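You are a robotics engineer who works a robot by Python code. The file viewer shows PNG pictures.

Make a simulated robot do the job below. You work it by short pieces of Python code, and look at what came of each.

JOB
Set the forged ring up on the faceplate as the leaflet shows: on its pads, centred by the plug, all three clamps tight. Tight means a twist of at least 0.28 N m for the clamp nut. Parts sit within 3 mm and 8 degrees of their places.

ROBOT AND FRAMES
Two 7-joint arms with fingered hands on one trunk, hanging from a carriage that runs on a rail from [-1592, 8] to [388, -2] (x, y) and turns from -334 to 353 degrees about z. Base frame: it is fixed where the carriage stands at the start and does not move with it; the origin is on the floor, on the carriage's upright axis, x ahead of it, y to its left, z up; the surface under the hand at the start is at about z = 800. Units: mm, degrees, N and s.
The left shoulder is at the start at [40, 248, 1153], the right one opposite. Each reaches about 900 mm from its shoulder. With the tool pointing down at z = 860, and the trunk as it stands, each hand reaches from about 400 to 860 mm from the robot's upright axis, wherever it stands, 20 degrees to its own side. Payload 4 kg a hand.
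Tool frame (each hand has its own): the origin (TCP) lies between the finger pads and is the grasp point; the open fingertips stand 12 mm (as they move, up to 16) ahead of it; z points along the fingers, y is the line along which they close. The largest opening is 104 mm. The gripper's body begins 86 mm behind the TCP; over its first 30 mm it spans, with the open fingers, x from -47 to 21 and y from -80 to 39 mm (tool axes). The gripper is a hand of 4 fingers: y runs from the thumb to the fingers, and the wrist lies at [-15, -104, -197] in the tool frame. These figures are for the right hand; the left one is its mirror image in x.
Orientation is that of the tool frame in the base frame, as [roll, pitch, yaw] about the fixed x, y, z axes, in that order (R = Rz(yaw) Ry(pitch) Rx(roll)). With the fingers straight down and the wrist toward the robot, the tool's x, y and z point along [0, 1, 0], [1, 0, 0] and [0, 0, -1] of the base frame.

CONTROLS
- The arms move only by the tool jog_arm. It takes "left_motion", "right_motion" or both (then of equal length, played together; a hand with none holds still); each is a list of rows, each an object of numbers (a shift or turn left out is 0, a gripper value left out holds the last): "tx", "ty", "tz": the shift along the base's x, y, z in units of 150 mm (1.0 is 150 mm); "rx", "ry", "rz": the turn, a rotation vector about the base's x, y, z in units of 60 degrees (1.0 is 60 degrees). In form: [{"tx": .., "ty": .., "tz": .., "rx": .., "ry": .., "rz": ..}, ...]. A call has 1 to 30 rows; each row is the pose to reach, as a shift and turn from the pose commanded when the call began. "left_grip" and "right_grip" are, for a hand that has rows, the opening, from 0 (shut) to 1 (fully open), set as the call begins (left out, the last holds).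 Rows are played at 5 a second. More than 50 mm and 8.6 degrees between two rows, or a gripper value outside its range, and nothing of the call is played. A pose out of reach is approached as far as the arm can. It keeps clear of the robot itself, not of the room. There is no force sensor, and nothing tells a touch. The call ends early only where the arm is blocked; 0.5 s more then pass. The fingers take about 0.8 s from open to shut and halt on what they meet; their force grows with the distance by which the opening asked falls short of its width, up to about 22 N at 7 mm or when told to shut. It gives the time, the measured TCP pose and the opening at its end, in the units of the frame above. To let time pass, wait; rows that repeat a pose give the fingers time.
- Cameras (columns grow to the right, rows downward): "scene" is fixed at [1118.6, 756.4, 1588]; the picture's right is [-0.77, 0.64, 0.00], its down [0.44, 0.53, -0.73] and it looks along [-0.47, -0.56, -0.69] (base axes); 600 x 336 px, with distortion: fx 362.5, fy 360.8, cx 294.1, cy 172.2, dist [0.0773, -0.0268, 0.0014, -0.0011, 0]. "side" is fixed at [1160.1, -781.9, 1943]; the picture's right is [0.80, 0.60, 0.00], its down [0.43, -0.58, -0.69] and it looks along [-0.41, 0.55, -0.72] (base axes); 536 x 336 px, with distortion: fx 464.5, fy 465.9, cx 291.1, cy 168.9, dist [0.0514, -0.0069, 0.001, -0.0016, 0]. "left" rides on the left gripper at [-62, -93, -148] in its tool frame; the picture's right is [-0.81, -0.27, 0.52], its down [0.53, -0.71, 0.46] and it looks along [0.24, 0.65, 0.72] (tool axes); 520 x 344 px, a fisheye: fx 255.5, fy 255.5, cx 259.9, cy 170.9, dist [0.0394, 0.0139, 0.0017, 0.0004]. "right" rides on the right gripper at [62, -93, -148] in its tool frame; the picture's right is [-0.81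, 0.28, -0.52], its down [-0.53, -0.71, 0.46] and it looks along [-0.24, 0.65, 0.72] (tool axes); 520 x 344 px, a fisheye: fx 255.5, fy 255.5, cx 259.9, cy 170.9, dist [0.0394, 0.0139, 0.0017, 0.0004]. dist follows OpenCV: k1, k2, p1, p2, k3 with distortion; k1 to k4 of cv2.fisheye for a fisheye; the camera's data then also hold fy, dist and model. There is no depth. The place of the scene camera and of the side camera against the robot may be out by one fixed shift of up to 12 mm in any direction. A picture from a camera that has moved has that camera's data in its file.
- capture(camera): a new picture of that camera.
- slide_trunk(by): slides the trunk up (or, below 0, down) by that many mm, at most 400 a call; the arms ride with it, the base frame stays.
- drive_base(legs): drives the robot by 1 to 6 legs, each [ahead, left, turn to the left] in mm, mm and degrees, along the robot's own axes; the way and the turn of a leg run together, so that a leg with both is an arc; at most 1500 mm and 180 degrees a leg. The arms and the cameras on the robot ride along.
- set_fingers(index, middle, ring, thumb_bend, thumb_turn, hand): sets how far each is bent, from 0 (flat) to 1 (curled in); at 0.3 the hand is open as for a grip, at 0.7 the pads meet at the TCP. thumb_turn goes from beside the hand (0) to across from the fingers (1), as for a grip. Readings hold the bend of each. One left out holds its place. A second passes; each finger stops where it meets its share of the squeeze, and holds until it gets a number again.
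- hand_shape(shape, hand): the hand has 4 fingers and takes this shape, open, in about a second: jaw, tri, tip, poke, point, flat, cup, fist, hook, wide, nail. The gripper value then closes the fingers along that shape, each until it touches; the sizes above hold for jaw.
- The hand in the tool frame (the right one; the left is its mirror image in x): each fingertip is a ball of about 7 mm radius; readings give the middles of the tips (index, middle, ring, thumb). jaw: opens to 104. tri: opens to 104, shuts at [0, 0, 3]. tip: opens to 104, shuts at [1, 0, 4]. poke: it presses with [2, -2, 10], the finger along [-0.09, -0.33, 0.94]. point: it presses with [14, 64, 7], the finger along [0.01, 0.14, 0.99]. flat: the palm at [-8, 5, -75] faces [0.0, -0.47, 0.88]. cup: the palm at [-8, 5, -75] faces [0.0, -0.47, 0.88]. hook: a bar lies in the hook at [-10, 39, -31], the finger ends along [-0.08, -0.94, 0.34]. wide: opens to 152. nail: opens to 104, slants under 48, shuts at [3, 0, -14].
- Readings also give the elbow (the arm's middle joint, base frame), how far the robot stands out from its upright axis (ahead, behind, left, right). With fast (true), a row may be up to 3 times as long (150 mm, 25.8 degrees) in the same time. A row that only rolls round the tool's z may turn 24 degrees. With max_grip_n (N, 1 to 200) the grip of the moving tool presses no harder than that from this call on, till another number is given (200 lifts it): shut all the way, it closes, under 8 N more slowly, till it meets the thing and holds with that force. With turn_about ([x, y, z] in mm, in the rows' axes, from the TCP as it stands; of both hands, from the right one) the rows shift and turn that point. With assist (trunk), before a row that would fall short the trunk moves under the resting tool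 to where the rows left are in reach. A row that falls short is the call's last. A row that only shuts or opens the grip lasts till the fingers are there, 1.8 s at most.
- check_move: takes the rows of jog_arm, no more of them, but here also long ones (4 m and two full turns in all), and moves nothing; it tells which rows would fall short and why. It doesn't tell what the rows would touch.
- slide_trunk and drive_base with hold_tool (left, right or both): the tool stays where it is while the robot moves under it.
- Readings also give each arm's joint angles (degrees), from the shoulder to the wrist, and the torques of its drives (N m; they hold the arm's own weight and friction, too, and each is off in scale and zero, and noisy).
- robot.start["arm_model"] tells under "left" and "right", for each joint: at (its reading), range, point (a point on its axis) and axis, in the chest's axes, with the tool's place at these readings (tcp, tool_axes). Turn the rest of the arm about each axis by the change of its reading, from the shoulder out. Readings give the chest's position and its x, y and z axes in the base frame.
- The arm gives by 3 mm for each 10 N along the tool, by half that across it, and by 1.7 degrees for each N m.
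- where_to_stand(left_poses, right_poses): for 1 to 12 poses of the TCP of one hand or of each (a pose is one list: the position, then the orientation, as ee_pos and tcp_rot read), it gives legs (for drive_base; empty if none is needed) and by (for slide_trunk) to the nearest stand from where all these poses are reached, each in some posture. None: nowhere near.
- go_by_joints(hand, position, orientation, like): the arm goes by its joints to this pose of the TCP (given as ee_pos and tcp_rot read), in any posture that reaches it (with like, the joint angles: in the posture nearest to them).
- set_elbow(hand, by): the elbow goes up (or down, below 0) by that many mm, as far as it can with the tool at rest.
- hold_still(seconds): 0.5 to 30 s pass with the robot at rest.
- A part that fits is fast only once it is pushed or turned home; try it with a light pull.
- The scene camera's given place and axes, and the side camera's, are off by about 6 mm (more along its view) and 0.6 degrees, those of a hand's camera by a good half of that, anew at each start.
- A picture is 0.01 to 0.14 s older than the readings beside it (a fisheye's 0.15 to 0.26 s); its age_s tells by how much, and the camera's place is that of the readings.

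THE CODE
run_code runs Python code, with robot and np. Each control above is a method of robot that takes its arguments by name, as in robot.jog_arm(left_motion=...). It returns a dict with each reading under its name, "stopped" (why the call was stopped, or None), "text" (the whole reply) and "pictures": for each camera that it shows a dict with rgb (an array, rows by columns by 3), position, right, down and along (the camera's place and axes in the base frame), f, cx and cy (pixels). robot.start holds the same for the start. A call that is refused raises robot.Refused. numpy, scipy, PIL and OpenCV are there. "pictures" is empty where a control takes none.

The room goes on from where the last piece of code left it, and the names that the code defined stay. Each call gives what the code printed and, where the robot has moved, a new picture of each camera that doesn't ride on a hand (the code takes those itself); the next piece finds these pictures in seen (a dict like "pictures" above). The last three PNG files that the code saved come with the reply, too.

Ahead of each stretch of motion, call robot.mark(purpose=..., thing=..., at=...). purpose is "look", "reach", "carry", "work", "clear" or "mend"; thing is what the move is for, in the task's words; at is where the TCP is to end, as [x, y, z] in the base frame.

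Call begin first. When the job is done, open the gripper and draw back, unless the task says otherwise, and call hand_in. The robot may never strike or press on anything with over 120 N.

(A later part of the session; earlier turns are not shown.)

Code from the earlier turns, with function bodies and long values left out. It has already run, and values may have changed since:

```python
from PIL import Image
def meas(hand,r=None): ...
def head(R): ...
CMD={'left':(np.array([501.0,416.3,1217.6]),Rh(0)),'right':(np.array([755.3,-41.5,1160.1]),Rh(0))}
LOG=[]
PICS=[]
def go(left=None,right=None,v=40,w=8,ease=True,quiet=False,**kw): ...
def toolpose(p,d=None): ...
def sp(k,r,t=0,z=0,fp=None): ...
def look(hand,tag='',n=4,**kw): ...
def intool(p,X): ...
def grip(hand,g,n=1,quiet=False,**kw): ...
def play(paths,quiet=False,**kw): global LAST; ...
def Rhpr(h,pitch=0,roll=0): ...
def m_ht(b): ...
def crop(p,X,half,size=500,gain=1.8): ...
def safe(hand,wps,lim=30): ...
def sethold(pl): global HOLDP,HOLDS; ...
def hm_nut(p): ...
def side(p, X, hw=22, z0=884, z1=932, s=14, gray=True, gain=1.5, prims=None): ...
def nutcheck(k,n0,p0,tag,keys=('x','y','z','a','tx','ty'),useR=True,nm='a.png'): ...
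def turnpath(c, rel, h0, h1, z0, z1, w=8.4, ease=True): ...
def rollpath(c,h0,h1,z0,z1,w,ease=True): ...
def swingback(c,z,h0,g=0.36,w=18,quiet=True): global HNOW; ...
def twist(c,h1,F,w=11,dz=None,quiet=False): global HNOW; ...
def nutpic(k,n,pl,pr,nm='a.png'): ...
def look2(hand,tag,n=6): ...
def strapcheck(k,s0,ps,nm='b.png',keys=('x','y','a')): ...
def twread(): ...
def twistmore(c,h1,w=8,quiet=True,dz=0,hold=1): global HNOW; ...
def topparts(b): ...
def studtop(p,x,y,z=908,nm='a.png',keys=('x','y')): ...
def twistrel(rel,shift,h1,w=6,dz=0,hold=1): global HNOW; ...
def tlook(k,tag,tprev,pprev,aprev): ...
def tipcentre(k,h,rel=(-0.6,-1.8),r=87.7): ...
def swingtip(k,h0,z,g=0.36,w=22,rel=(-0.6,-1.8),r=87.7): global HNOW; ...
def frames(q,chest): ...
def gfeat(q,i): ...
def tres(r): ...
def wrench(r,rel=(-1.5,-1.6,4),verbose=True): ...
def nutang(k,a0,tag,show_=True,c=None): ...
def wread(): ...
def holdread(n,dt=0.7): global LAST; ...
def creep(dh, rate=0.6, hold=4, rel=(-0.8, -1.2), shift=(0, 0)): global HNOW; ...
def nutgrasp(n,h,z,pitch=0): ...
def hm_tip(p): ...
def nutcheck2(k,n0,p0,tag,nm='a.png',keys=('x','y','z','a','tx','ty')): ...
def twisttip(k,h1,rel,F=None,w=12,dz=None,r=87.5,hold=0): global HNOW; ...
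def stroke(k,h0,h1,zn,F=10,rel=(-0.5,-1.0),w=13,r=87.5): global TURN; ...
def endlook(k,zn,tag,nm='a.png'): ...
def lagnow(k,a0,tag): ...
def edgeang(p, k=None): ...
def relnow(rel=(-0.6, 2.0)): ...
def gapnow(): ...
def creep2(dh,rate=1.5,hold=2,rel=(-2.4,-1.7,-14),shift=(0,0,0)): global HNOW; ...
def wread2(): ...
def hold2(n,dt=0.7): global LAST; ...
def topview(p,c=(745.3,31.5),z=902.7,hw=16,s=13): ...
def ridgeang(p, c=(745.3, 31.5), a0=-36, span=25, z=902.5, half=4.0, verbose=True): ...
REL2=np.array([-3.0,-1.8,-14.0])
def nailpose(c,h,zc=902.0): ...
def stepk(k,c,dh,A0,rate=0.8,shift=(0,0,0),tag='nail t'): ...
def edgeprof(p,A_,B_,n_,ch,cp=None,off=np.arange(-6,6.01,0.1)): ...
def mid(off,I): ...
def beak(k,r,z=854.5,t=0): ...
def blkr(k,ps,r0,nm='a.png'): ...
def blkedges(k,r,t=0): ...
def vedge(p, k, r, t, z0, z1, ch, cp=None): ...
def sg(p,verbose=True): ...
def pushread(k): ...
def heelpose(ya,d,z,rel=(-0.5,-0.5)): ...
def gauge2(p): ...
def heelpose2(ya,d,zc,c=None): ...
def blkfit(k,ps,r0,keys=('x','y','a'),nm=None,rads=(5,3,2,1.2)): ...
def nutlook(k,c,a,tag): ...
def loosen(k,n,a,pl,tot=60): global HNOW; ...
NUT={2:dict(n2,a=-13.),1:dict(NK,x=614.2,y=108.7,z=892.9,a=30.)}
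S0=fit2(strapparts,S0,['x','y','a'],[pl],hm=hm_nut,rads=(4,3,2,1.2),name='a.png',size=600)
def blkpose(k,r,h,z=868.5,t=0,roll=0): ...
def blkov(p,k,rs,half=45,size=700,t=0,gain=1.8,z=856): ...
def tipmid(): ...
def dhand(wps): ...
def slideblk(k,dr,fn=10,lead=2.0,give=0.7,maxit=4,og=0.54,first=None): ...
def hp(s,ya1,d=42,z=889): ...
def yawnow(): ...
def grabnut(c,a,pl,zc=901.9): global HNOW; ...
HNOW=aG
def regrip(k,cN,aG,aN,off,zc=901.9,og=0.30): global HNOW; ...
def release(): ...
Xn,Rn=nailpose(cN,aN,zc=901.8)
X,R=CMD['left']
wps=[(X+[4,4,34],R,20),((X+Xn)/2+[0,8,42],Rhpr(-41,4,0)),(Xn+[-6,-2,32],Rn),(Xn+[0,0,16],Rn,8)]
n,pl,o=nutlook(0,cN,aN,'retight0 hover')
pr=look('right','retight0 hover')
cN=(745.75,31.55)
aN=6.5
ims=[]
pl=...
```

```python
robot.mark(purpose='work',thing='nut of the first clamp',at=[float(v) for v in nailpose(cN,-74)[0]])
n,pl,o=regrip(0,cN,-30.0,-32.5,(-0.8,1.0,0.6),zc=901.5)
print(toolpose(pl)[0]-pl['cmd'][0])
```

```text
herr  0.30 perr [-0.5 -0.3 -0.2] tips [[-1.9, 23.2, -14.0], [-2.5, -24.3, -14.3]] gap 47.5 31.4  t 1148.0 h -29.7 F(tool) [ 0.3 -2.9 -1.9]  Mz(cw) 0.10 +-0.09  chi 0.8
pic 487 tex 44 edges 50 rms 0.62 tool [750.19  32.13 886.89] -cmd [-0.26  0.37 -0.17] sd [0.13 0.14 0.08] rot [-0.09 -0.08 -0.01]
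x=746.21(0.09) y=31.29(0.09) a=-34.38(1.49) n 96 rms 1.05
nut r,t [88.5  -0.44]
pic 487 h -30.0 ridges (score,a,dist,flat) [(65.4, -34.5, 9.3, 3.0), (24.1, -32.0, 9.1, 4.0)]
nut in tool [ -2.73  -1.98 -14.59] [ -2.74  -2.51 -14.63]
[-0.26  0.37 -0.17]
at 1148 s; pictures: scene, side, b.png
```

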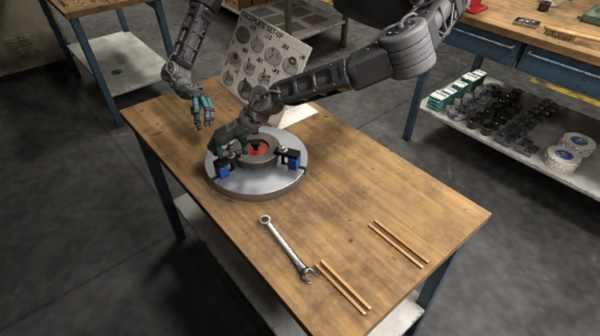

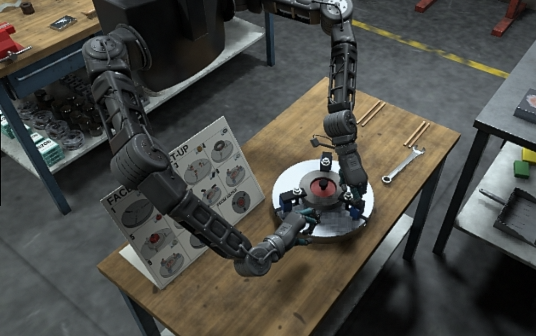

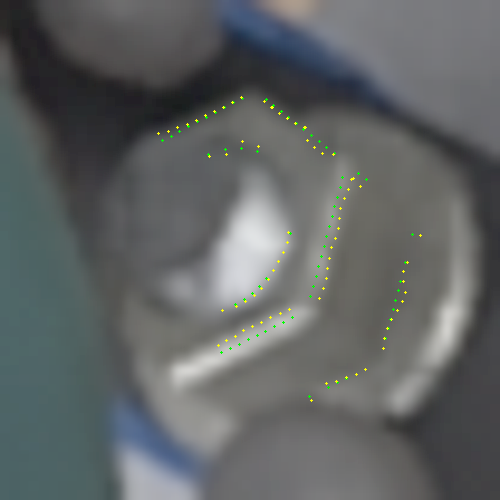

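```python
X,R=CMD['left']; X=X+R@np.array([0,-0.8,0])+[0,0,0.3]; cN=(745.9,31.45)
play({'left':[(X,R)]},True,left_grip=0,max_grip_n=10); 
if gapnow()>33: grip('left',0,max_grip_n=10,quiet=True)
wread2(); ims=[]
if 28<gapnow()<33:
    play({'left':[CMD['left']]*2},True,left_grip=0,max_grip_n=200)
    pl,o=stepk(0,cN,-24,-44,rate=1.3,tag='retight0b')
    Image.fromarray(np.hstack(ims[-3:])).save('a.png')
    Image.fromarray(crop(pl,(cN[0],cN[1],900),50,800)).save('b.png')
print(HNOW)
```

```text
herr  0.20 perr [0.2 0.2 0.9] tips [[-3.0, 13.0, -12.8], [-2.1, -16.0, -14.6]] gap 29.0 13.0  t 1150.0 h -29.8 F(tool) [-0.4 -0.6  1.1]  Mz(cw) 0.07 +-0.09  chi 1.8
herr  0.60 perr [ 1.8 -0.6 -1.5] tips [[-3.0, 13.0, -11.7], [-5.4, -16.0, -14.0]] gap 29.0 10.7  t 1155.1 h -53.4 F(tool) [-1.4  2.1  5. ]  Mz(cw) 0.23 +-0.11  chi 0.6
pic 488 tex 84 edges 54 rms 0.66 tool [751.35  31.45 887.8 ] -cmd [1.43 0.98 0.49] sd [0.16 0.09 0.14] rot [-0.06  0.29  0.54]
pic 488 h -53.4 ridges (score,a,dist,flat) [(6.1, -37.5, 8.6, 3.0), (26.7, -42.0, 8.5, 4.0)]
   nut in tool [ -4.44  -2.33 -13.67]
-54.0
at 1155 s; pictures: scene, side, a.png, b.png
```

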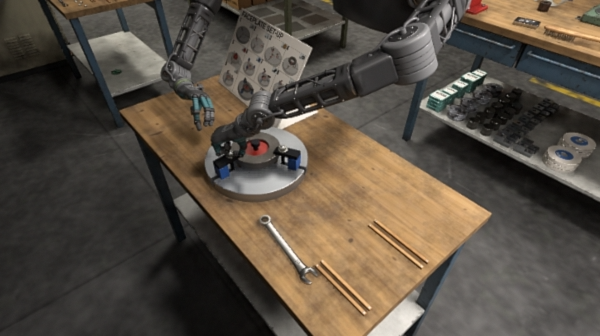

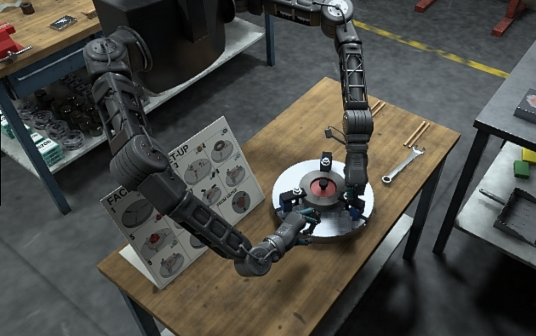

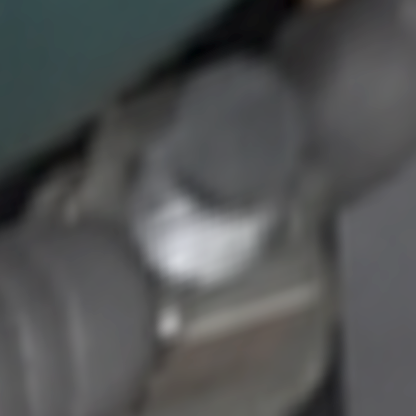

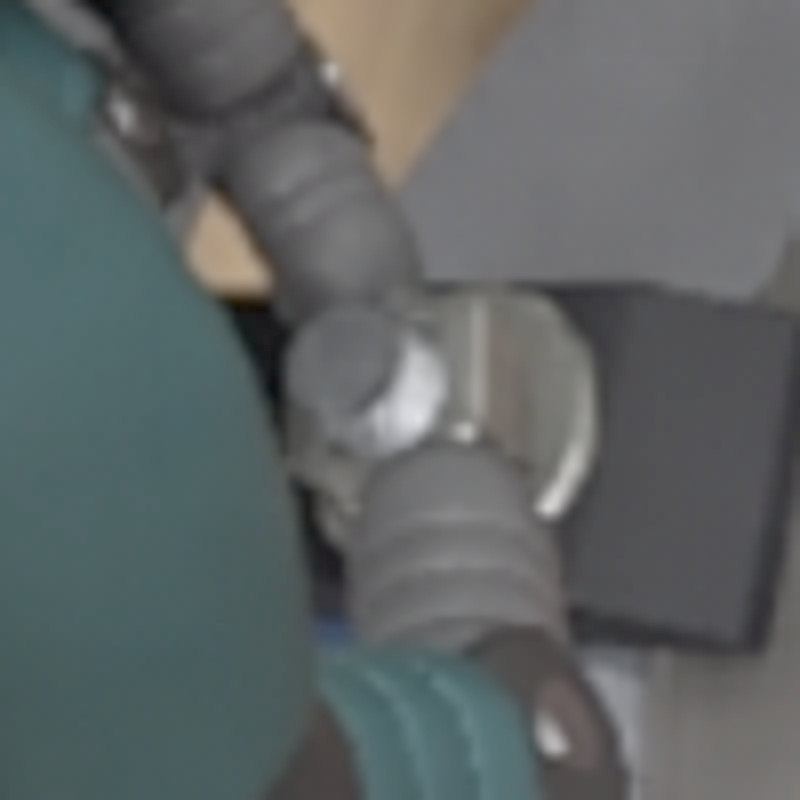

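```python
R=CMD['left'][1]
pl,o=stepk(0,cN,-14,-53,rate=0.9,shift=R@np.array([-0.4,0,0])*[1,1,0],tag='retight0b')
Image.fromarray(np.hstack(ims[-3:])).save('a.png')
Image.fromarray(crop(pl,(cN[0],cN[1],900),50,800)).save('b.png')
print(HNOW)
```

```text
herr  0.40 perr [-0.5 -0.2 -1.3] tips [[-3.0, 13.0, -11.7], [-5.3, -16.3, -13.4]] gap 29.3 10.6  t 1159.0 h -67.6 F(tool) [0.5 2.7 5. ]  Mz(cw) 0.50 +-0.10  chi 2.1
pic 489 tex 73 edges 74 rms 0.71 tool [750.04  29.65 888.01] -cmd [0.69 0.38 0.7 ] sd [0.12 0.08 0.12] rot [0.07 0.04 0.65]
pic 489 h -67.4 ridges (score,a,dist,flat) [(9.5, -45.5, 9.0, 3.0), (37.1, -52.0, 8.0, 4.0)]
   nut in tool [ -3.13  -2.35 -13.48]
-68.0
at 1159 s; pictures: scene, side, a.png, b.png
```

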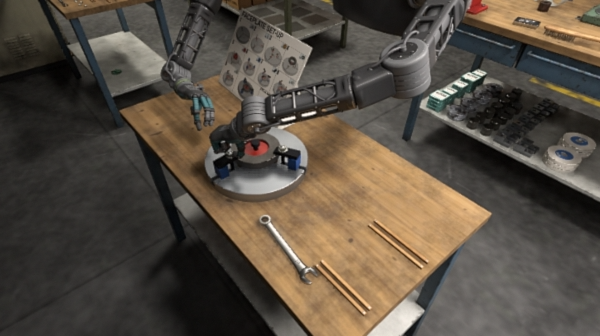

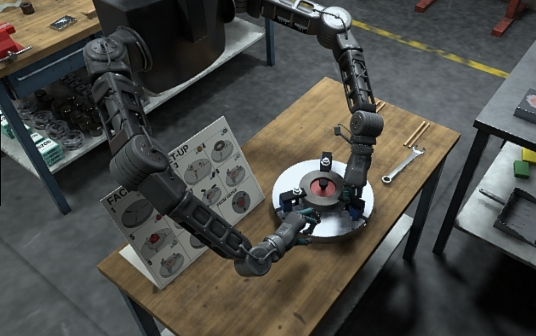

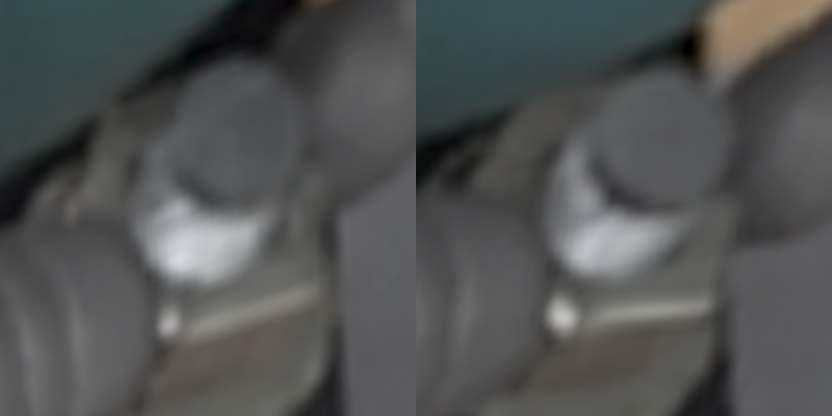

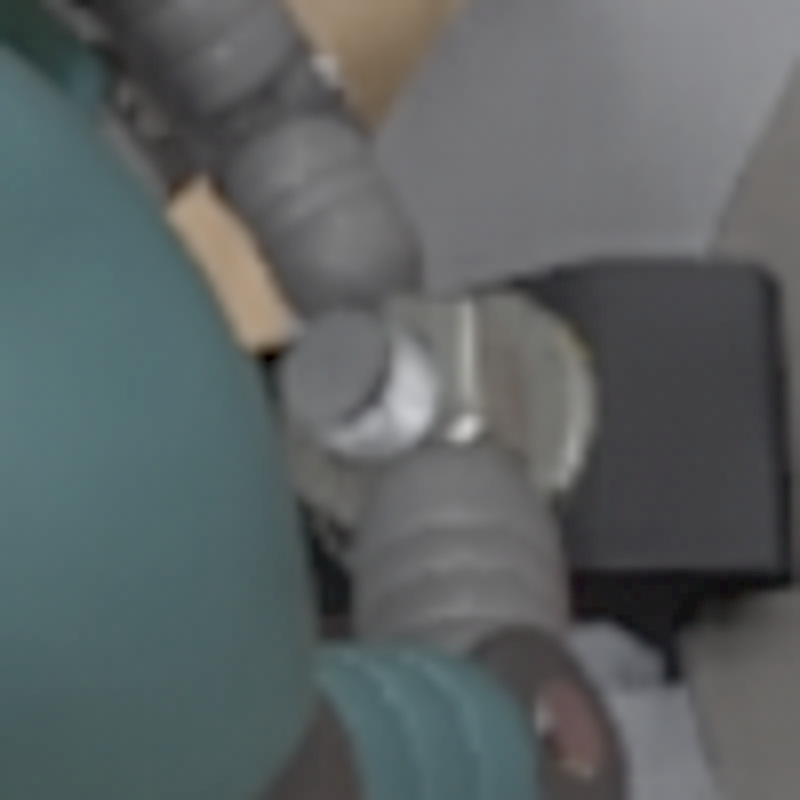

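```python
R=CMD['left'][1]
pl,o=stepk(0,cN,-5,-56,rate=0.55,shift=R@np.array([0.7,0,0])*[1,1,0],tag='retight0b')
sethold(pl); s0=strapcheck(0,S0,[pl],nm='c.png')
Image.fromarray(np.hstack(ims[-3:])).save('a.png')
Image.fromarray(crop(pl,(cN[0],cN[1],900),50,800)).save('b.png')
print(HNOW)
```

```text
herr  0.20 perr [-2.4  0.3 -0.9] tips [[-3.0, 13.0, -11.7], [-4.3, -16.7, -13.9]] gap 29.7 11.2  t 1161.7 h -72.8 F(tool) [5.3 3.  6.9]  Mz(cw) 0.38 +-0.10  chi 1.8
pic 490 tex 66 edges 58 rms 0.57 tool [748.3   28.6  888.42] -cmd [-1.57 -0.6   1.12] sd [0.15 0.1  0.12] rot [0.11 0.06 0.27]
pic 490 h -72.7 ridges (score,a,dist,flat) [(11.6, -46.0, 9.2, 3.0), (23.1, -49.5, 8.2, 4.0)]
   nut in tool [ -1.45  -2.56 -13.08]
x=746.09(0.06) y=30.64(0.09) a=4.30(0.30) n 133 rms 0.81
strap 0 r,t [88.38 -1.09] yaw 4.6
-73.0
at 1162 s; pictures: scene, side, c.png, a.png, b.png
```

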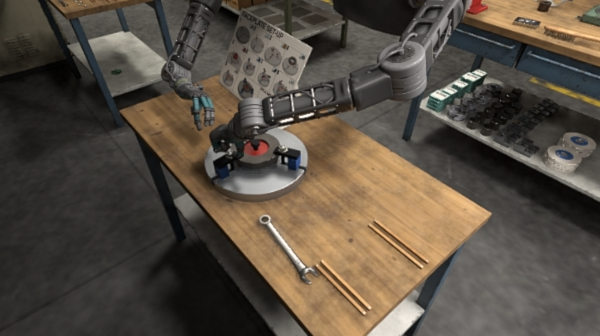

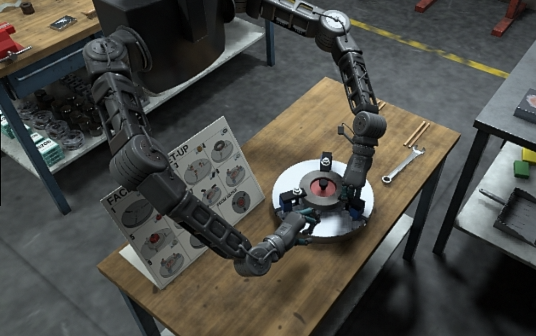

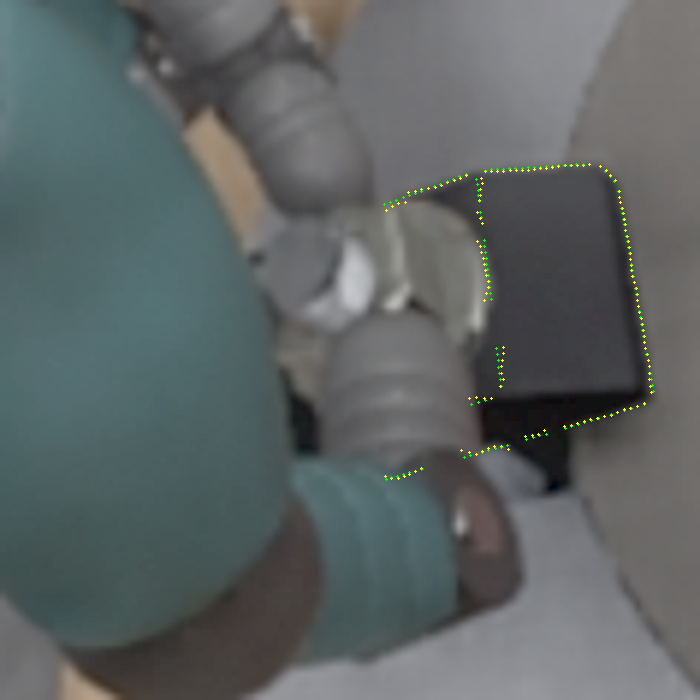

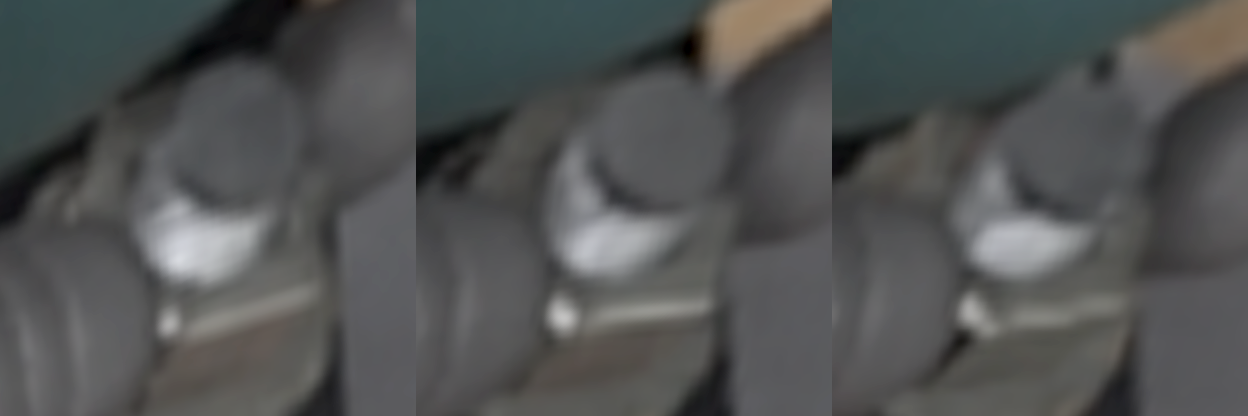

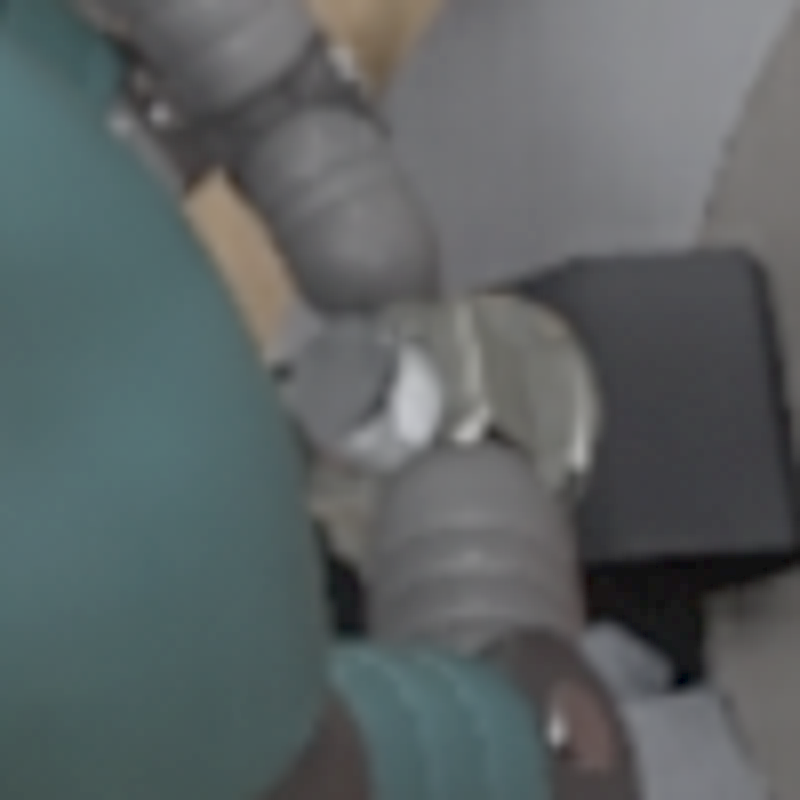

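```python
cN=(746.5,31.35)
robot.mark(purpose='work',thing='nut of the first clamp',at=[float(v) for v in nailpose(cN,-72)[0]])
n,pl,o=regrip(0,cN,-46.0,-52,(-0.3,0.2,0.0),zc=901.6)
print(toolpose(pl)[0]-pl['cmd'][0])
```

```text
herr -0.10 perr [-2.  -0.1 -1.4] tips [[-2.3, 22.1, -13.5], [-1.8, -24.0, -15.3]] gap 46.1 30.8  t 1164.3 h -46.1 F(tool) [ 0.  -0.8 -0.9]  Mz(cw) 0.02 +-0.11  chi 0.9
pic 491 tex 63 edges 47 rms 0.66 tool [751.02  31.62 887.49] -cmd [ 0.14  0.38 -0.27] sd [0.18 0.09 0.16] rot [ 0.05 -0.15 -1.08]
x=746.26(0.09) y=30.91(0.08) a=-56.07(1.30) n 97 rms 0.97
nut r,t [88.54 -0.81]
pic 491 h -47.1 ridges (score,a,dist,flat) [(60.3, -49.5, 9.4, 3.0), (46.7, -49.0, 8.7, 4.0)]
nut in tool [ -3.94  -1.74 -13.98] [ -3.46  -1.9  -13.99]
[ 0.14  0.38 -0.27]
at 1164 s; pictures: scene, side, b.png
```

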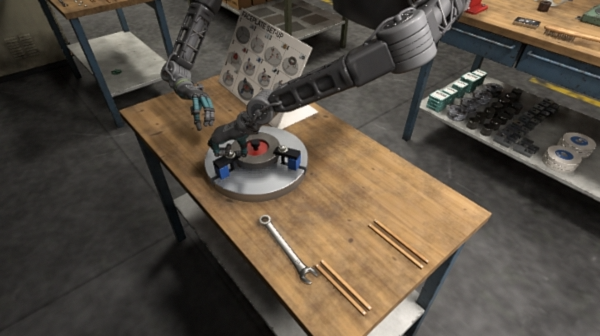

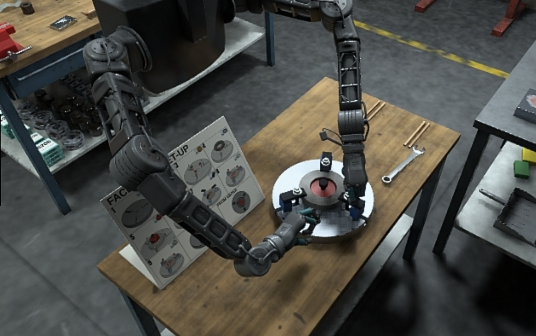

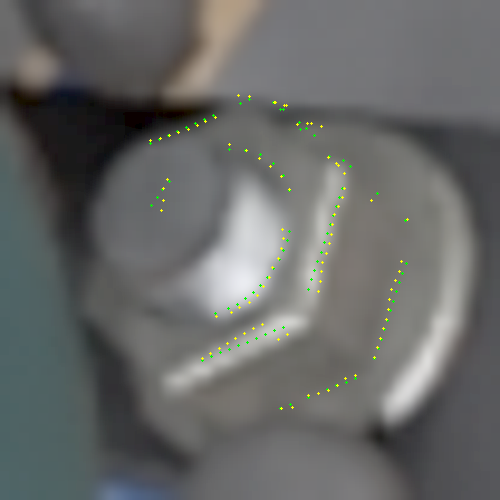

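```python
X,R=CMD['left']; X=X+R@np.array([-0.5,-0.6,0]); cN=(746.5,31.1)
play({'left':[(X,R)]},True,left_grip=0,max_grip_n=10); 
if gapnow()>33: grip('left',0,max_grip_n=10,quiet=True)
wread2(); ims=[]
if 28<gapnow()<33:
    play({'left':[CMD['left']]*2},True,left_grip=0,max_grip_n=200)
    pl,o=stepk(0,cN,-16,-51,rate=1.0,tag='retight0c')
    Image.fromarray(np.hstack(ims[-3:])).save('a.png')
    Image.fromarray(crop(pl,(cN[0],cN[1],900),50,800)).save('b.png')
print(HNOW)
```

```text
herr -0.10 perr [-0.3 -1.  -1.4] tips [[-3.6, 13.5, -13.1], [-2.6, -15.5, -14.8]] gap 29.0 14.3  t 1165.9 h -46.1 F(tool) [-0.2 -0.3 -0.4]  Mz(cw) -0.06 +-0.11  chi 2.6
herr  0.60 perr [ 0.5 -0.2 -0.6] tips [[-3.2, 12.2, -12.8], [-6.4, -15.7, -15.2]] gap 27.9 11.4  t 1170.7 h -61.4 F(tool) [-0.2  1.8  5.4]  Mz(cw) 0.21 +-0.10  chi 0.9
pic 492 tex 85 edges 68 rms 0.68 tool [751.41  30.72 888.29] -cmd [1.43 0.52 0.57] sd [0.14 0.08 0.12] rot [0.06 0.01 0.56]
pic 492 h -61.4 ridges (score,a,dist,flat) [(2.1, -57.5, 8.5, 3.0), (26.2, -51.5, 8.7, 4.0)]
   nut in tool [ -4.13  -1.78 -13.16]
-62.0
at 1171 s; pictures: scene, side, a.png, b.png
```

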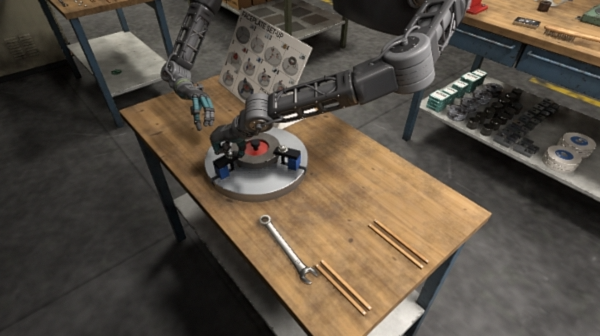

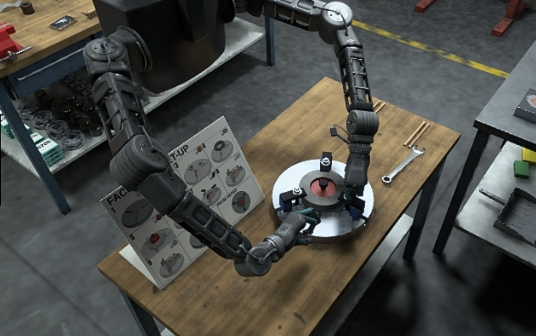

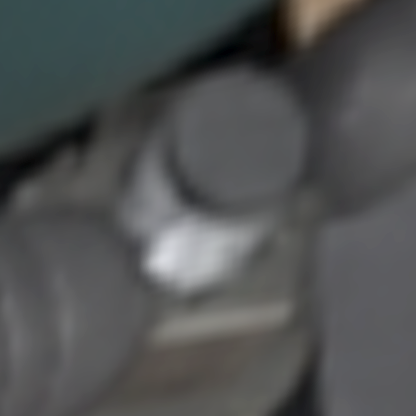

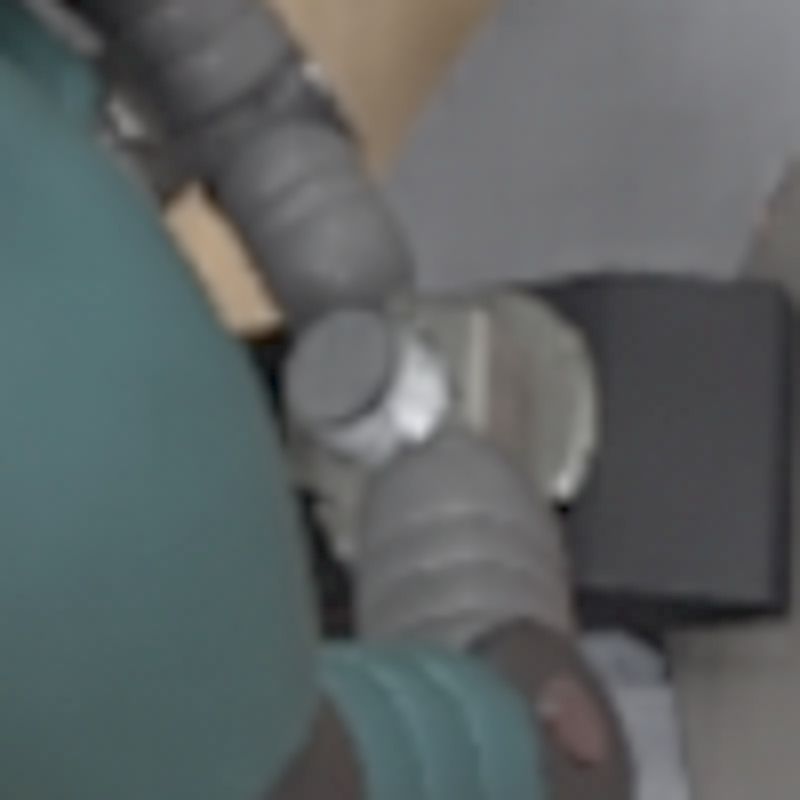

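```python
R=CMD['left'][1]
pl,o=stepk(0,cN,-6,-53,rate=0.6,shift=R@np.array([0.5,0,0])*[1,1,0],tag='retight0c')
Image.fromarray(np.hstack(ims[-3:])).save('a.png')
Image.fromarray(crop(pl,(cN[0],cN[1],900),50,800)).save('b.png')
print(HNOW)
```

```text
herr  0.40 perr [-1.9  0.4 -2. ] tips [[-3.2, 12.2, -12.8], [-5.2, -16.2, -13.6]] gap 28.4 11.5  t 1173.4 h -67.6 F(tool) [2.5 2.5 6.5]  Mz(cw) 0.36 +-0.10  chi 2.0
pic 493 tex 75 edges 63 rms 0.54 tool [750.28  29.75 888.83] -cmd [-0.01 -0.27  1.11] sd [0.12 0.08 0.11] rot [-0.12  0.11  0.48]
pic 493 h -67.5 ridges (score,a,dist,flat) [(2.2, -49.5, 9.7, 3.0), (42.4, -54.0, 8.6, 4.0)]
   nut in tool [ -3.    -1.8  -12.63]
-68.0
at 1173 s; pictures: scene, side, a.png, b.png
```

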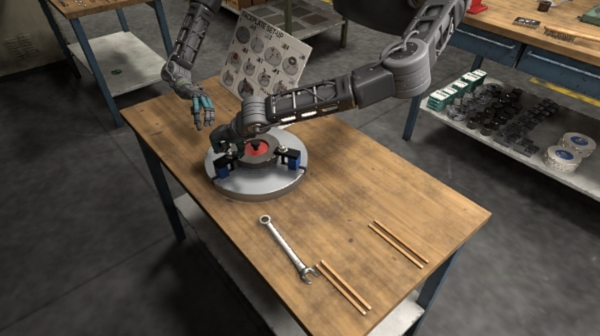

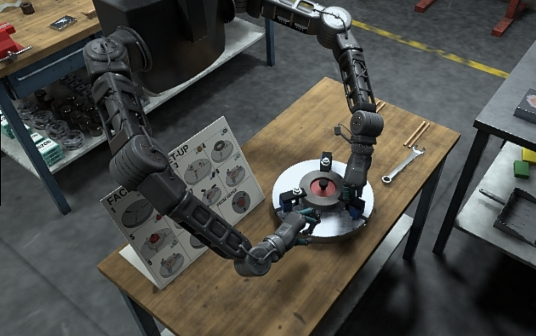

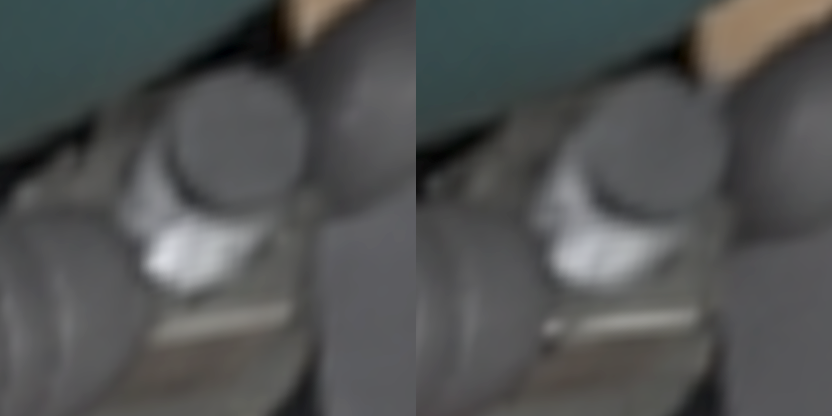

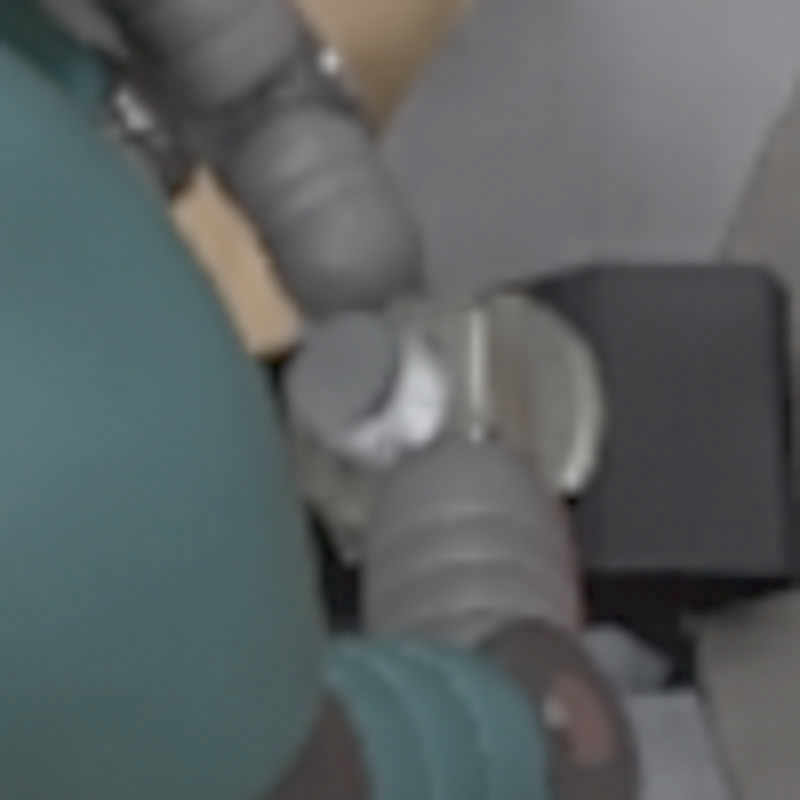

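```python
R=CMD['left'][1]
pl,o=stepk(0,cN,-4,-55,rate=0.55,shift=R@np.array([1.3,0,0])*[1,1,0],tag='retight0c')
Image.fromarray(np.hstack(ims[-3:])).save('a.png')
Image.fromarray(crop(pl,(cN[0],cN[1],900),50,800)).save('b.png')
print(HNOW)
```

```text
herr  0.70 perr [-3.1 -0.1 -2.7] tips [[-3.8, 12.8, -12.9], [-5.2, -16.2, -13.6]] gap 29.0 11.9  t 1175.7 h -71.3 F(tool) [5.1 2.  6.8]  Mz(cw) 0.29 +-0.10  chi 0.9
pic 494 tex 66 edges 53 rms 0.52 tool [749.07  28.61 889.12] -cmd [-2.31 -1.64  1.4 ] sd [0.15 0.1  0.12] rot [0.07 0.48 0.62]
pic 494 h -71.4 ridges (score,a,dist,flat) [(6.8, -45.0, 9.5, 3.0), (30.8, -51.0, 8.4, 4.0)]
   nut in tool [ -1.73  -2.37 -12.35]
-72.0
at 1176 s; pictures: scene, side, a.png, b.png
```

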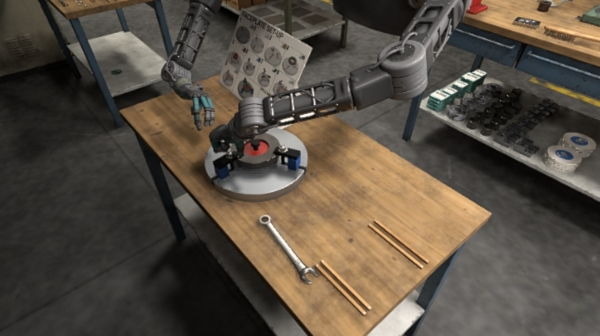

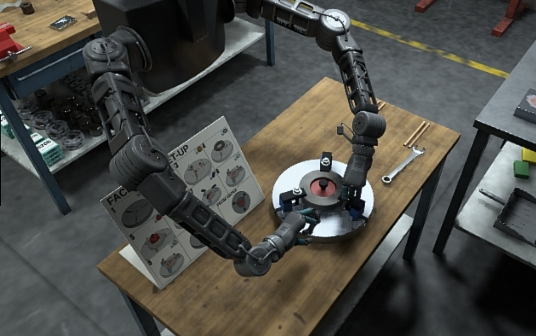

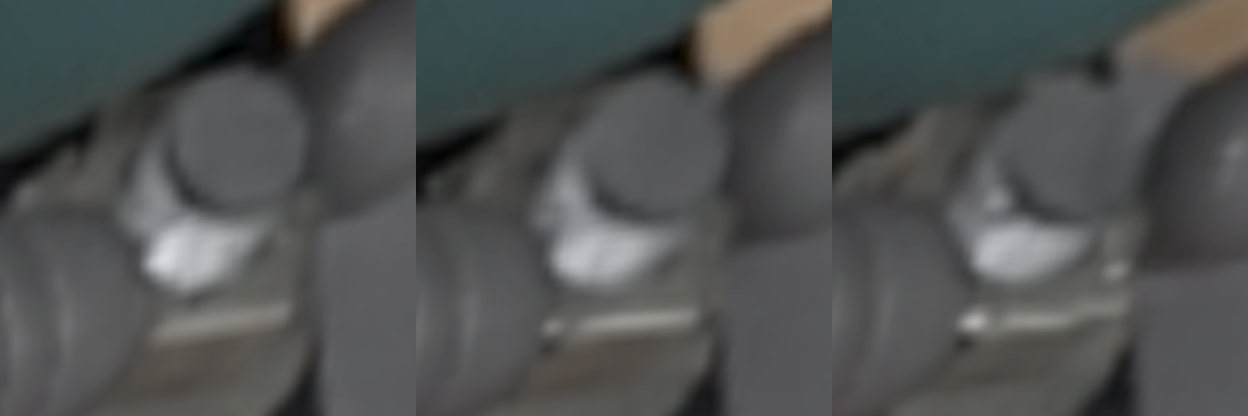

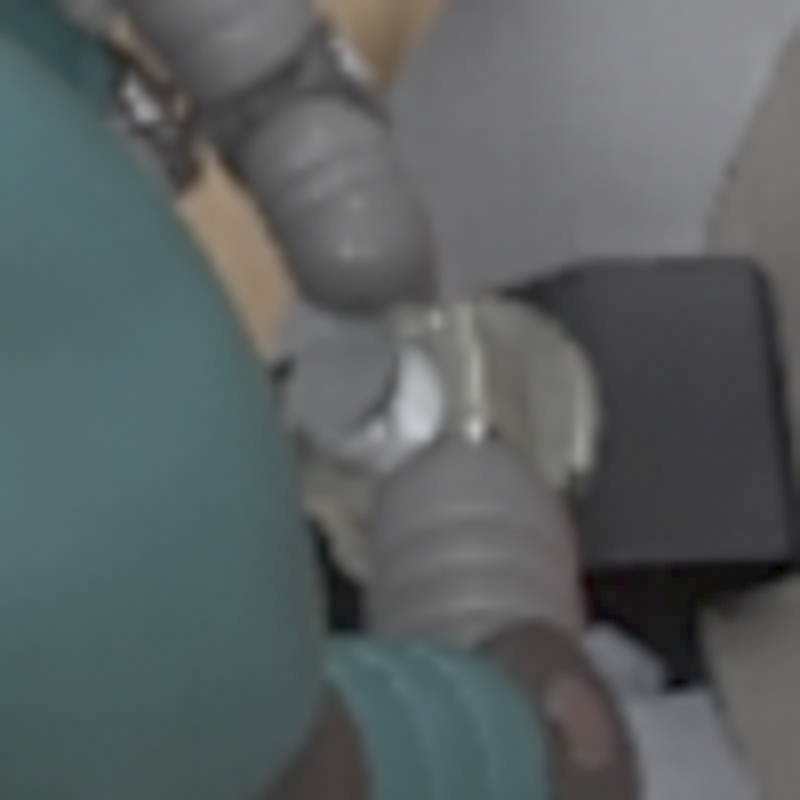

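```python
W=hold2(5,0.5); print('mean Mz %.3f sd %.3f'%(-W[:,5].mean(),W[:,5].std(ddof=1)))
# earlier readings on this nut, first tightening
for i,l in enumerate(LOG):
    r=l['r']
    if r.get('left_shape')!='nail' or not (600<r['time_s']<828) or 'left' not in l['moved']: continue
    t=np.array(r['left_fingertips'])
    if t[0,1]-t[3,1]>35: continue
    X,R=meas('left',r); w=wrench(r,rel=(-2.4,-1.7,-14),verbose=False); c=sp(0,87.7,0,901.3)
    print(i,'t %.0f h %.1f'%(r['time_s'],head(R)),'Mz %.2f'%-w[5],'F',np.round(R.T@w[:3],1),'tips',t[[0,3]].tolist(),'cmdnut',np.round(l['cmd']['left'][1].T@(c-l['cmd']['left'][0]),1))
```

```text
herr  0.70 perr [-3.1 -0.1 -2.7] tips [[-3.8, 12.8, -12.9], [-5.2, -16.2, -13.6]] gap 29.0 11.9  t 1176.2 h -71.3 F(tool) [5.1 2.  6.6]  Mz(cw) 0.22 +-0.10  chi 0.7
herr  0.70 perr [-3.1 -0.1 -2.7] tips [[-3.8, 12.8, -12.9], [-5.2, -16.2, -13.6]] gap 29.0 11.9  t 1176.7 h -71.3 F(tool) [5.5 2.1 7.4]  Mz(cw) 0.25 +-0.10  chi 1.2
herr  0.70 perr [-3.1 -0.1 -2.7] tips [[-3.8, 12.8, -12.9], [-5.2, -16.2, -13.6]] gap 29.0 11.9  t 1177.2 h -71.3 F(tool) [5.3 2.4 7. ]  Mz(cw) 0.36 +-0.10  chi 0.7
herr  0.70 perr [-3.4 -0.1 -2.6] tips [[-3.8, 12.8, -12.9], [-3.6, -17.3, -14.3]] gap 30.1 12.0  t 1177.8 h -71.3 F(tool) [6.2 2.  7.6]  Mz(cw) 0.35 +-0.10  chi 2.1
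herr  0.70 perr [-3.4 -0.1 -2.6] tips [[-3.8, 12.8, -12.9], [-3.6, -17.3, -14.3]] gap 30.1 12.0  t 1178.3 h -71.3 F(tool) [6.  2.1 7.9]  Mz(cw) 0.28 +-0.10  chi 1.8
mean Mz 0.290 sd 0.062
358 t 803 h -34.0 Mz -0.06 F [0.3 0.3 2.4] tips [[-3.3, 13.5, -13.0], [-2.1, -16.3, -14.6]] cmdnut [ -2.3  -2.2 -14.1]
359 t 804 h -34.1 Mz -0.08 F [-0.1  2.3  5.2] tips [[-3.3, 13.5, -13.0], [-2.1, -16.3, -14.6]] cmdnut [ -2.3  -2.1 -15.2]
360 t 804 h -34.0 Mz 0.05 F [0.  2.  5.2] tips [[-3.3, 13.5, -13.0], [-2.1, -16.3, -14.6]] cmdnut [ -2.3  -2.1 -15.2]
361 t 805 h -34.0 Mz -0.00 F [0.  2.4 5.4] tips [[-3.3, 13.5, -13.0], [-2.1, -16.3, -14.6]] cmdnut [ -2.3  -2.1 -15.2]
362 t 806 h -34.0 Mz 0.08 F [0.1 2.7 5.9] tips [[-3.3, 13.5, -13.0], [-2.1, -16.3, -14.6]] cmdnut [ -2.3  -2.1 -15.2]
363 t 808 h -41.7 Mz 0.12 F [-0.6  3.1  5.1] tips [[-3.3, 13.5, -13.0], [-3.8, -16.8, -15.9]] cmdnut [ -2.4  -2.2 -14.4]
364 t 809 h -47.7 Mz 0.24 F [-0.   1.7  4.3] tips [[-3.3, 13.5, -13.0], [-4.9, -15.5, -15.3]] cmdnut [ -2.4  -2.2 -14.4]
365 t 811 h -54.6 Mz 0.25 F [0.7 3.6 5. ] tips [[-3.3, 13.5, -13.0], [-4.9, -15.5, -15.3]] cmdnut [ -2.5  -2.2 -14.4]
366 t 813 h -61.6 Mz 0.36 F [0.5 3.4 4.1] tips [[-4.0, 13.4, -13.0], [-3.9, -15.7, -15.1]] cmdnut [ -2.6  -2.1 -14.4]
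367 t 815 h -65.5 Mz 0.40 F [0.  1.9 3.3] tips [[-3.4, 13.8, -13.1], [-2.9, -16.6, -13.5]] cmdnut [ -2.6  -2.2 -13.4]
368 t 815 h -65.4 Mz 0.36 F [-0.3  1.8  3.1] tips [[-3.4, 13.8, -13.1], [-2.9, -16.6, -13.5]] cmdnut [ -2.6  -2.2 -13.4]
369 t 816 h -65.4 Mz 0.43 F [-0.2  2.4  4.1] tips [[-3.4, 13.8, -13.1], [-2.9, -16.6, -13.5]] cmdnut [ -2.6  -2.2 -13.4]
370 t 816 h -65.4 Mz 0.38 F [-0.3  1.4  2.9] tips [[-3.4, 13.8, -13.1], [-2.9, -16.6, -13.5]] cmdnut [ -2.6  -2.2 -13.4]
371 t 818 h -69.4 Mz 0.32 F [-0.2  3.3  4.1] tips [[-3.4, 13.8, -13.1], [-2.9, -16.6, -13.5]] cmdnut [ -2.6  -2.2 -13.4]
372 t 819 h -69.4 Mz 0.40 F [-0.3  3.   3. ] tips [[-3.4, 13.8, -13.1], [-2.9, -16.6, -13.5]] cmdnut [ -2.6  -2.2 -13.4]
373 t 819 h -69.4 Mz 0.31 F [-0.2  2.6  3.5] tips [[-3.4, 13.8, -13.1], [-2.9, -16.6, -13.5]] cmdnut [ -2.6  -2.2 -13.4]
374 t 821 h -73.4 Mz 0.44 F [-0.1  2.3  3.4] tips [[-3.4, 13.8, -13.1], [-2.9, -16.6, -13.5]] cmdnut [ -2.7  -2.2 -13.4]
375 t 823 h -77.5 Mz 0.33 F [4.4 2.6 4.5] tips [[-3.6, 14.1, -12.2], [-2.9, -16.6, -13.5]] cmdnut [ -2.7  -2.1 -13.4]
376 t 823 h -77.5 Mz 0.27 F [4.1 2.4 4.9] tips [[-3.6, 14.1, -12.2], [-2.9, -16.6, -13.5]] cmdnut [ -2.7  -2.1 -13.4]
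377 t 824 h -77.5 Mz 0.34 F [4.5 2.7 5.5] tips [[-3.6, 14.1, -12.2], [-2.9, -16.6, -13.5]] cmdnut [ -2.7  -2.1 -13.4]
at 1178 s; pictures: scene, side
```

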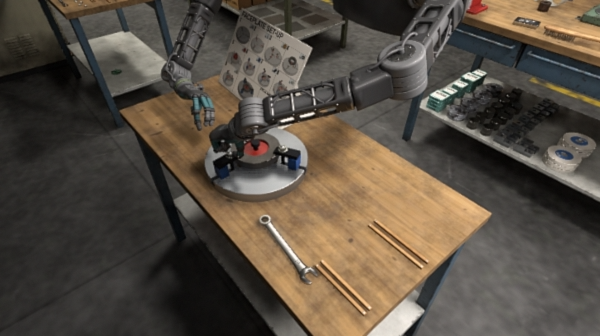

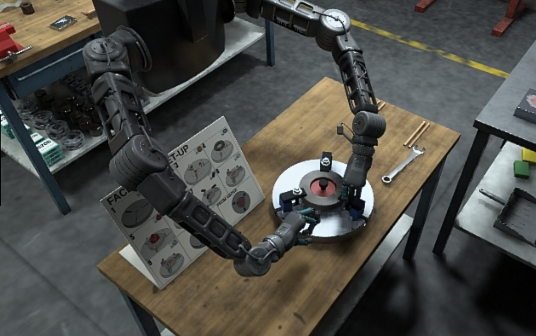

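```python
cN=(746.8,31.1)
robot.mark(purpose='work',thing='nut of the first clamp',at=[float(v) for v in nailpose(cN,-72)[0]])
n,pl,o=regrip(0,cN,-53.0,-52,(0.0,0.2,-0.2),zc=900.8)
print(toolpose(pl)[0]-pl['cmd'][0])
Image.fromarray(np.hstack([topview(PICS[491],cN),topview(pl,cN)])).save('a.png')
```

```text
herr -0.30 perr [-1.3  0.3 -0.5] tips [[-2.1, 23.6, -14.2], [-1.8, -24.1, -13.8]] gap 47.7 31.4  t 1180.8 h -53.3 F(tool) [-0.1 -0.8 -0.4]  Mz(cw) 0.04 +-0.11  chi 1.3
pic 495 tex 83 edges 57 rms 0.70 tool [751.58  30.47 886.64] -cmd [ 0.72 -0.03 -0.52] sd [0.17 0.09 0.14] rot [-0.25 -0.06 -0.33]
x=747.30(0.10) y=31.06(0.10) a=-57.16(1.42) n 91 rms 1.11
nut r,t [89.59 -0.66]
pic 495 h -53.3 ridges (score,a,dist,flat) [(64.5, -49.0, 9.5, 3.0), (36.6, -47.5, 9.1, 4.0)]
nut in tool [ -3.11  -1.94 -14.84] [ -3.48  -2.27 -14.86]
[ 0.72 -0.03 -0.52]
at 1181 s; pictures: scene, side, b.png, a.png
```

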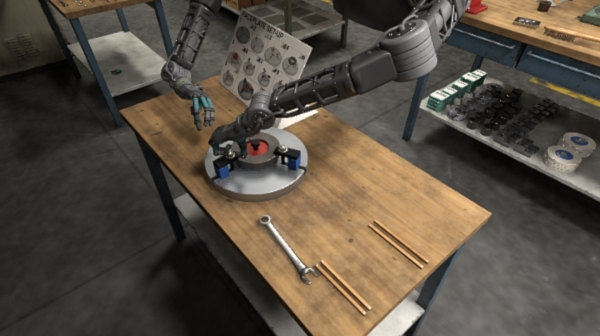

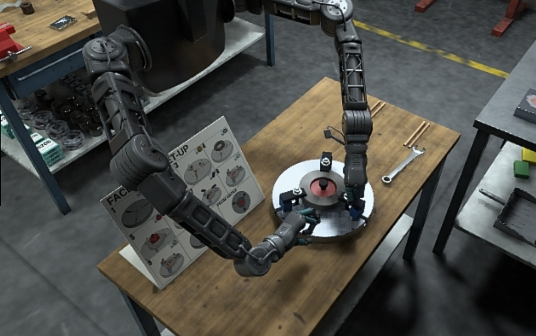

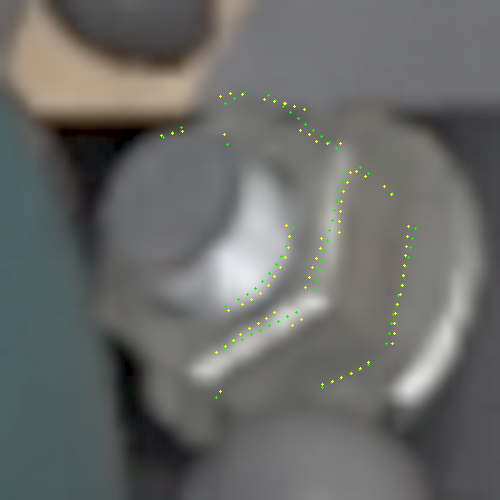

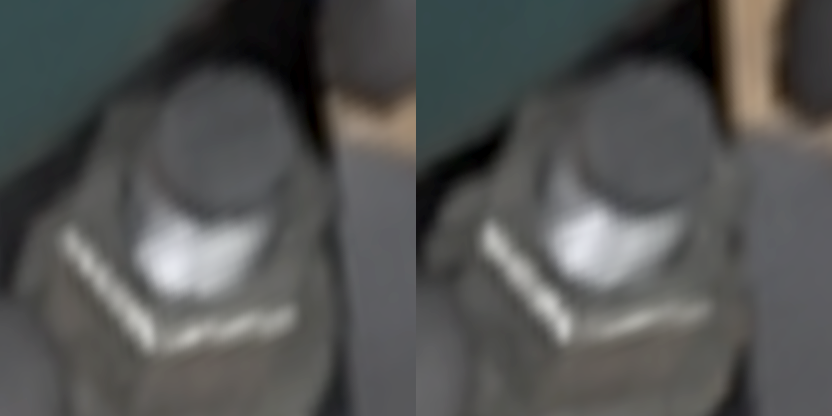

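```python
X,R=CMD['left']; X=X+R@np.array([0.2,-0.6,0]); cN=(747.0,31.1)
play({'left':[(X,R)]},True,left_grip=0,max_grip_n=10); 
if gapnow()>33: grip('left',0,max_grip_n=10,quiet=True)
wread2(); ims=[]
if 28<gapnow()<33:
    play({'left':[CMD['left']]*2},True,left_grip=0,max_grip_n=200); wread2()
    pl,o=stepk(0,cN,-10,-52,rate=0.8,shift=R@np.array([0.3,0,0])*[1,1,0],tag='retight0d')
    Image.fromarray(np.hstack(ims[-3:])).save('a.png')
    Image.fromarray(crop(pl,(cN[0],cN[1],900),50,800)).save('b.png')
print(HNOW)
```

```text
herr -0.30 perr [-0.8  0.9 -0.4] tips [[-3.1, 12.9, -14.1], [-3.5, -16.4, -14.5]] gap 29.3 14.3  t 1182.2 h -53.3 F(tool) [0.5 1.1 2.2]  Mz(cw) -0.02 +-0.11  chi 1.0
herr -0.20 perr [-1.2  0.8 -0.9] tips [[-2.6, 12.8, -12.6], [-1.9, -16.2, -14.1]] gap 29.0 12.2  t 1183.1 h -53.2 F(tool) [0.9 1.9 3. ]  Mz(cw) 0.12 +-0.11  chi 2.0
herr  0.50 perr [-0.7 -0.1 -1.6] tips [[-2.6, 12.8, -12.6], [-4.5, -15.6, -14.5]] gap 28.4 12.1  t 1186.4 h -62.5 F(tool) [-0.7  0.4  2.2]  Mz(cw) 0.20 +-0.10  chi 1.3
pic 496 tex 79 edges 59 rms 0.62 tool [750.84  30.91 887.66] -cmd [0.07 0.34 0.55] sd [0.13 0.08 0.12] rot [0.25 0.19 0.5 ]
pic 496 h -62.5 ridges (score,a,dist,flat) [(7.2, -42.0, 9.9, 3.0), (22.7, -52.0, 9.1, 4.0)]
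   nut in tool [ -3.33  -1.06 -13.73]
-63.0
at 1186 s; pictures: scene, side, a.png, b.png
```

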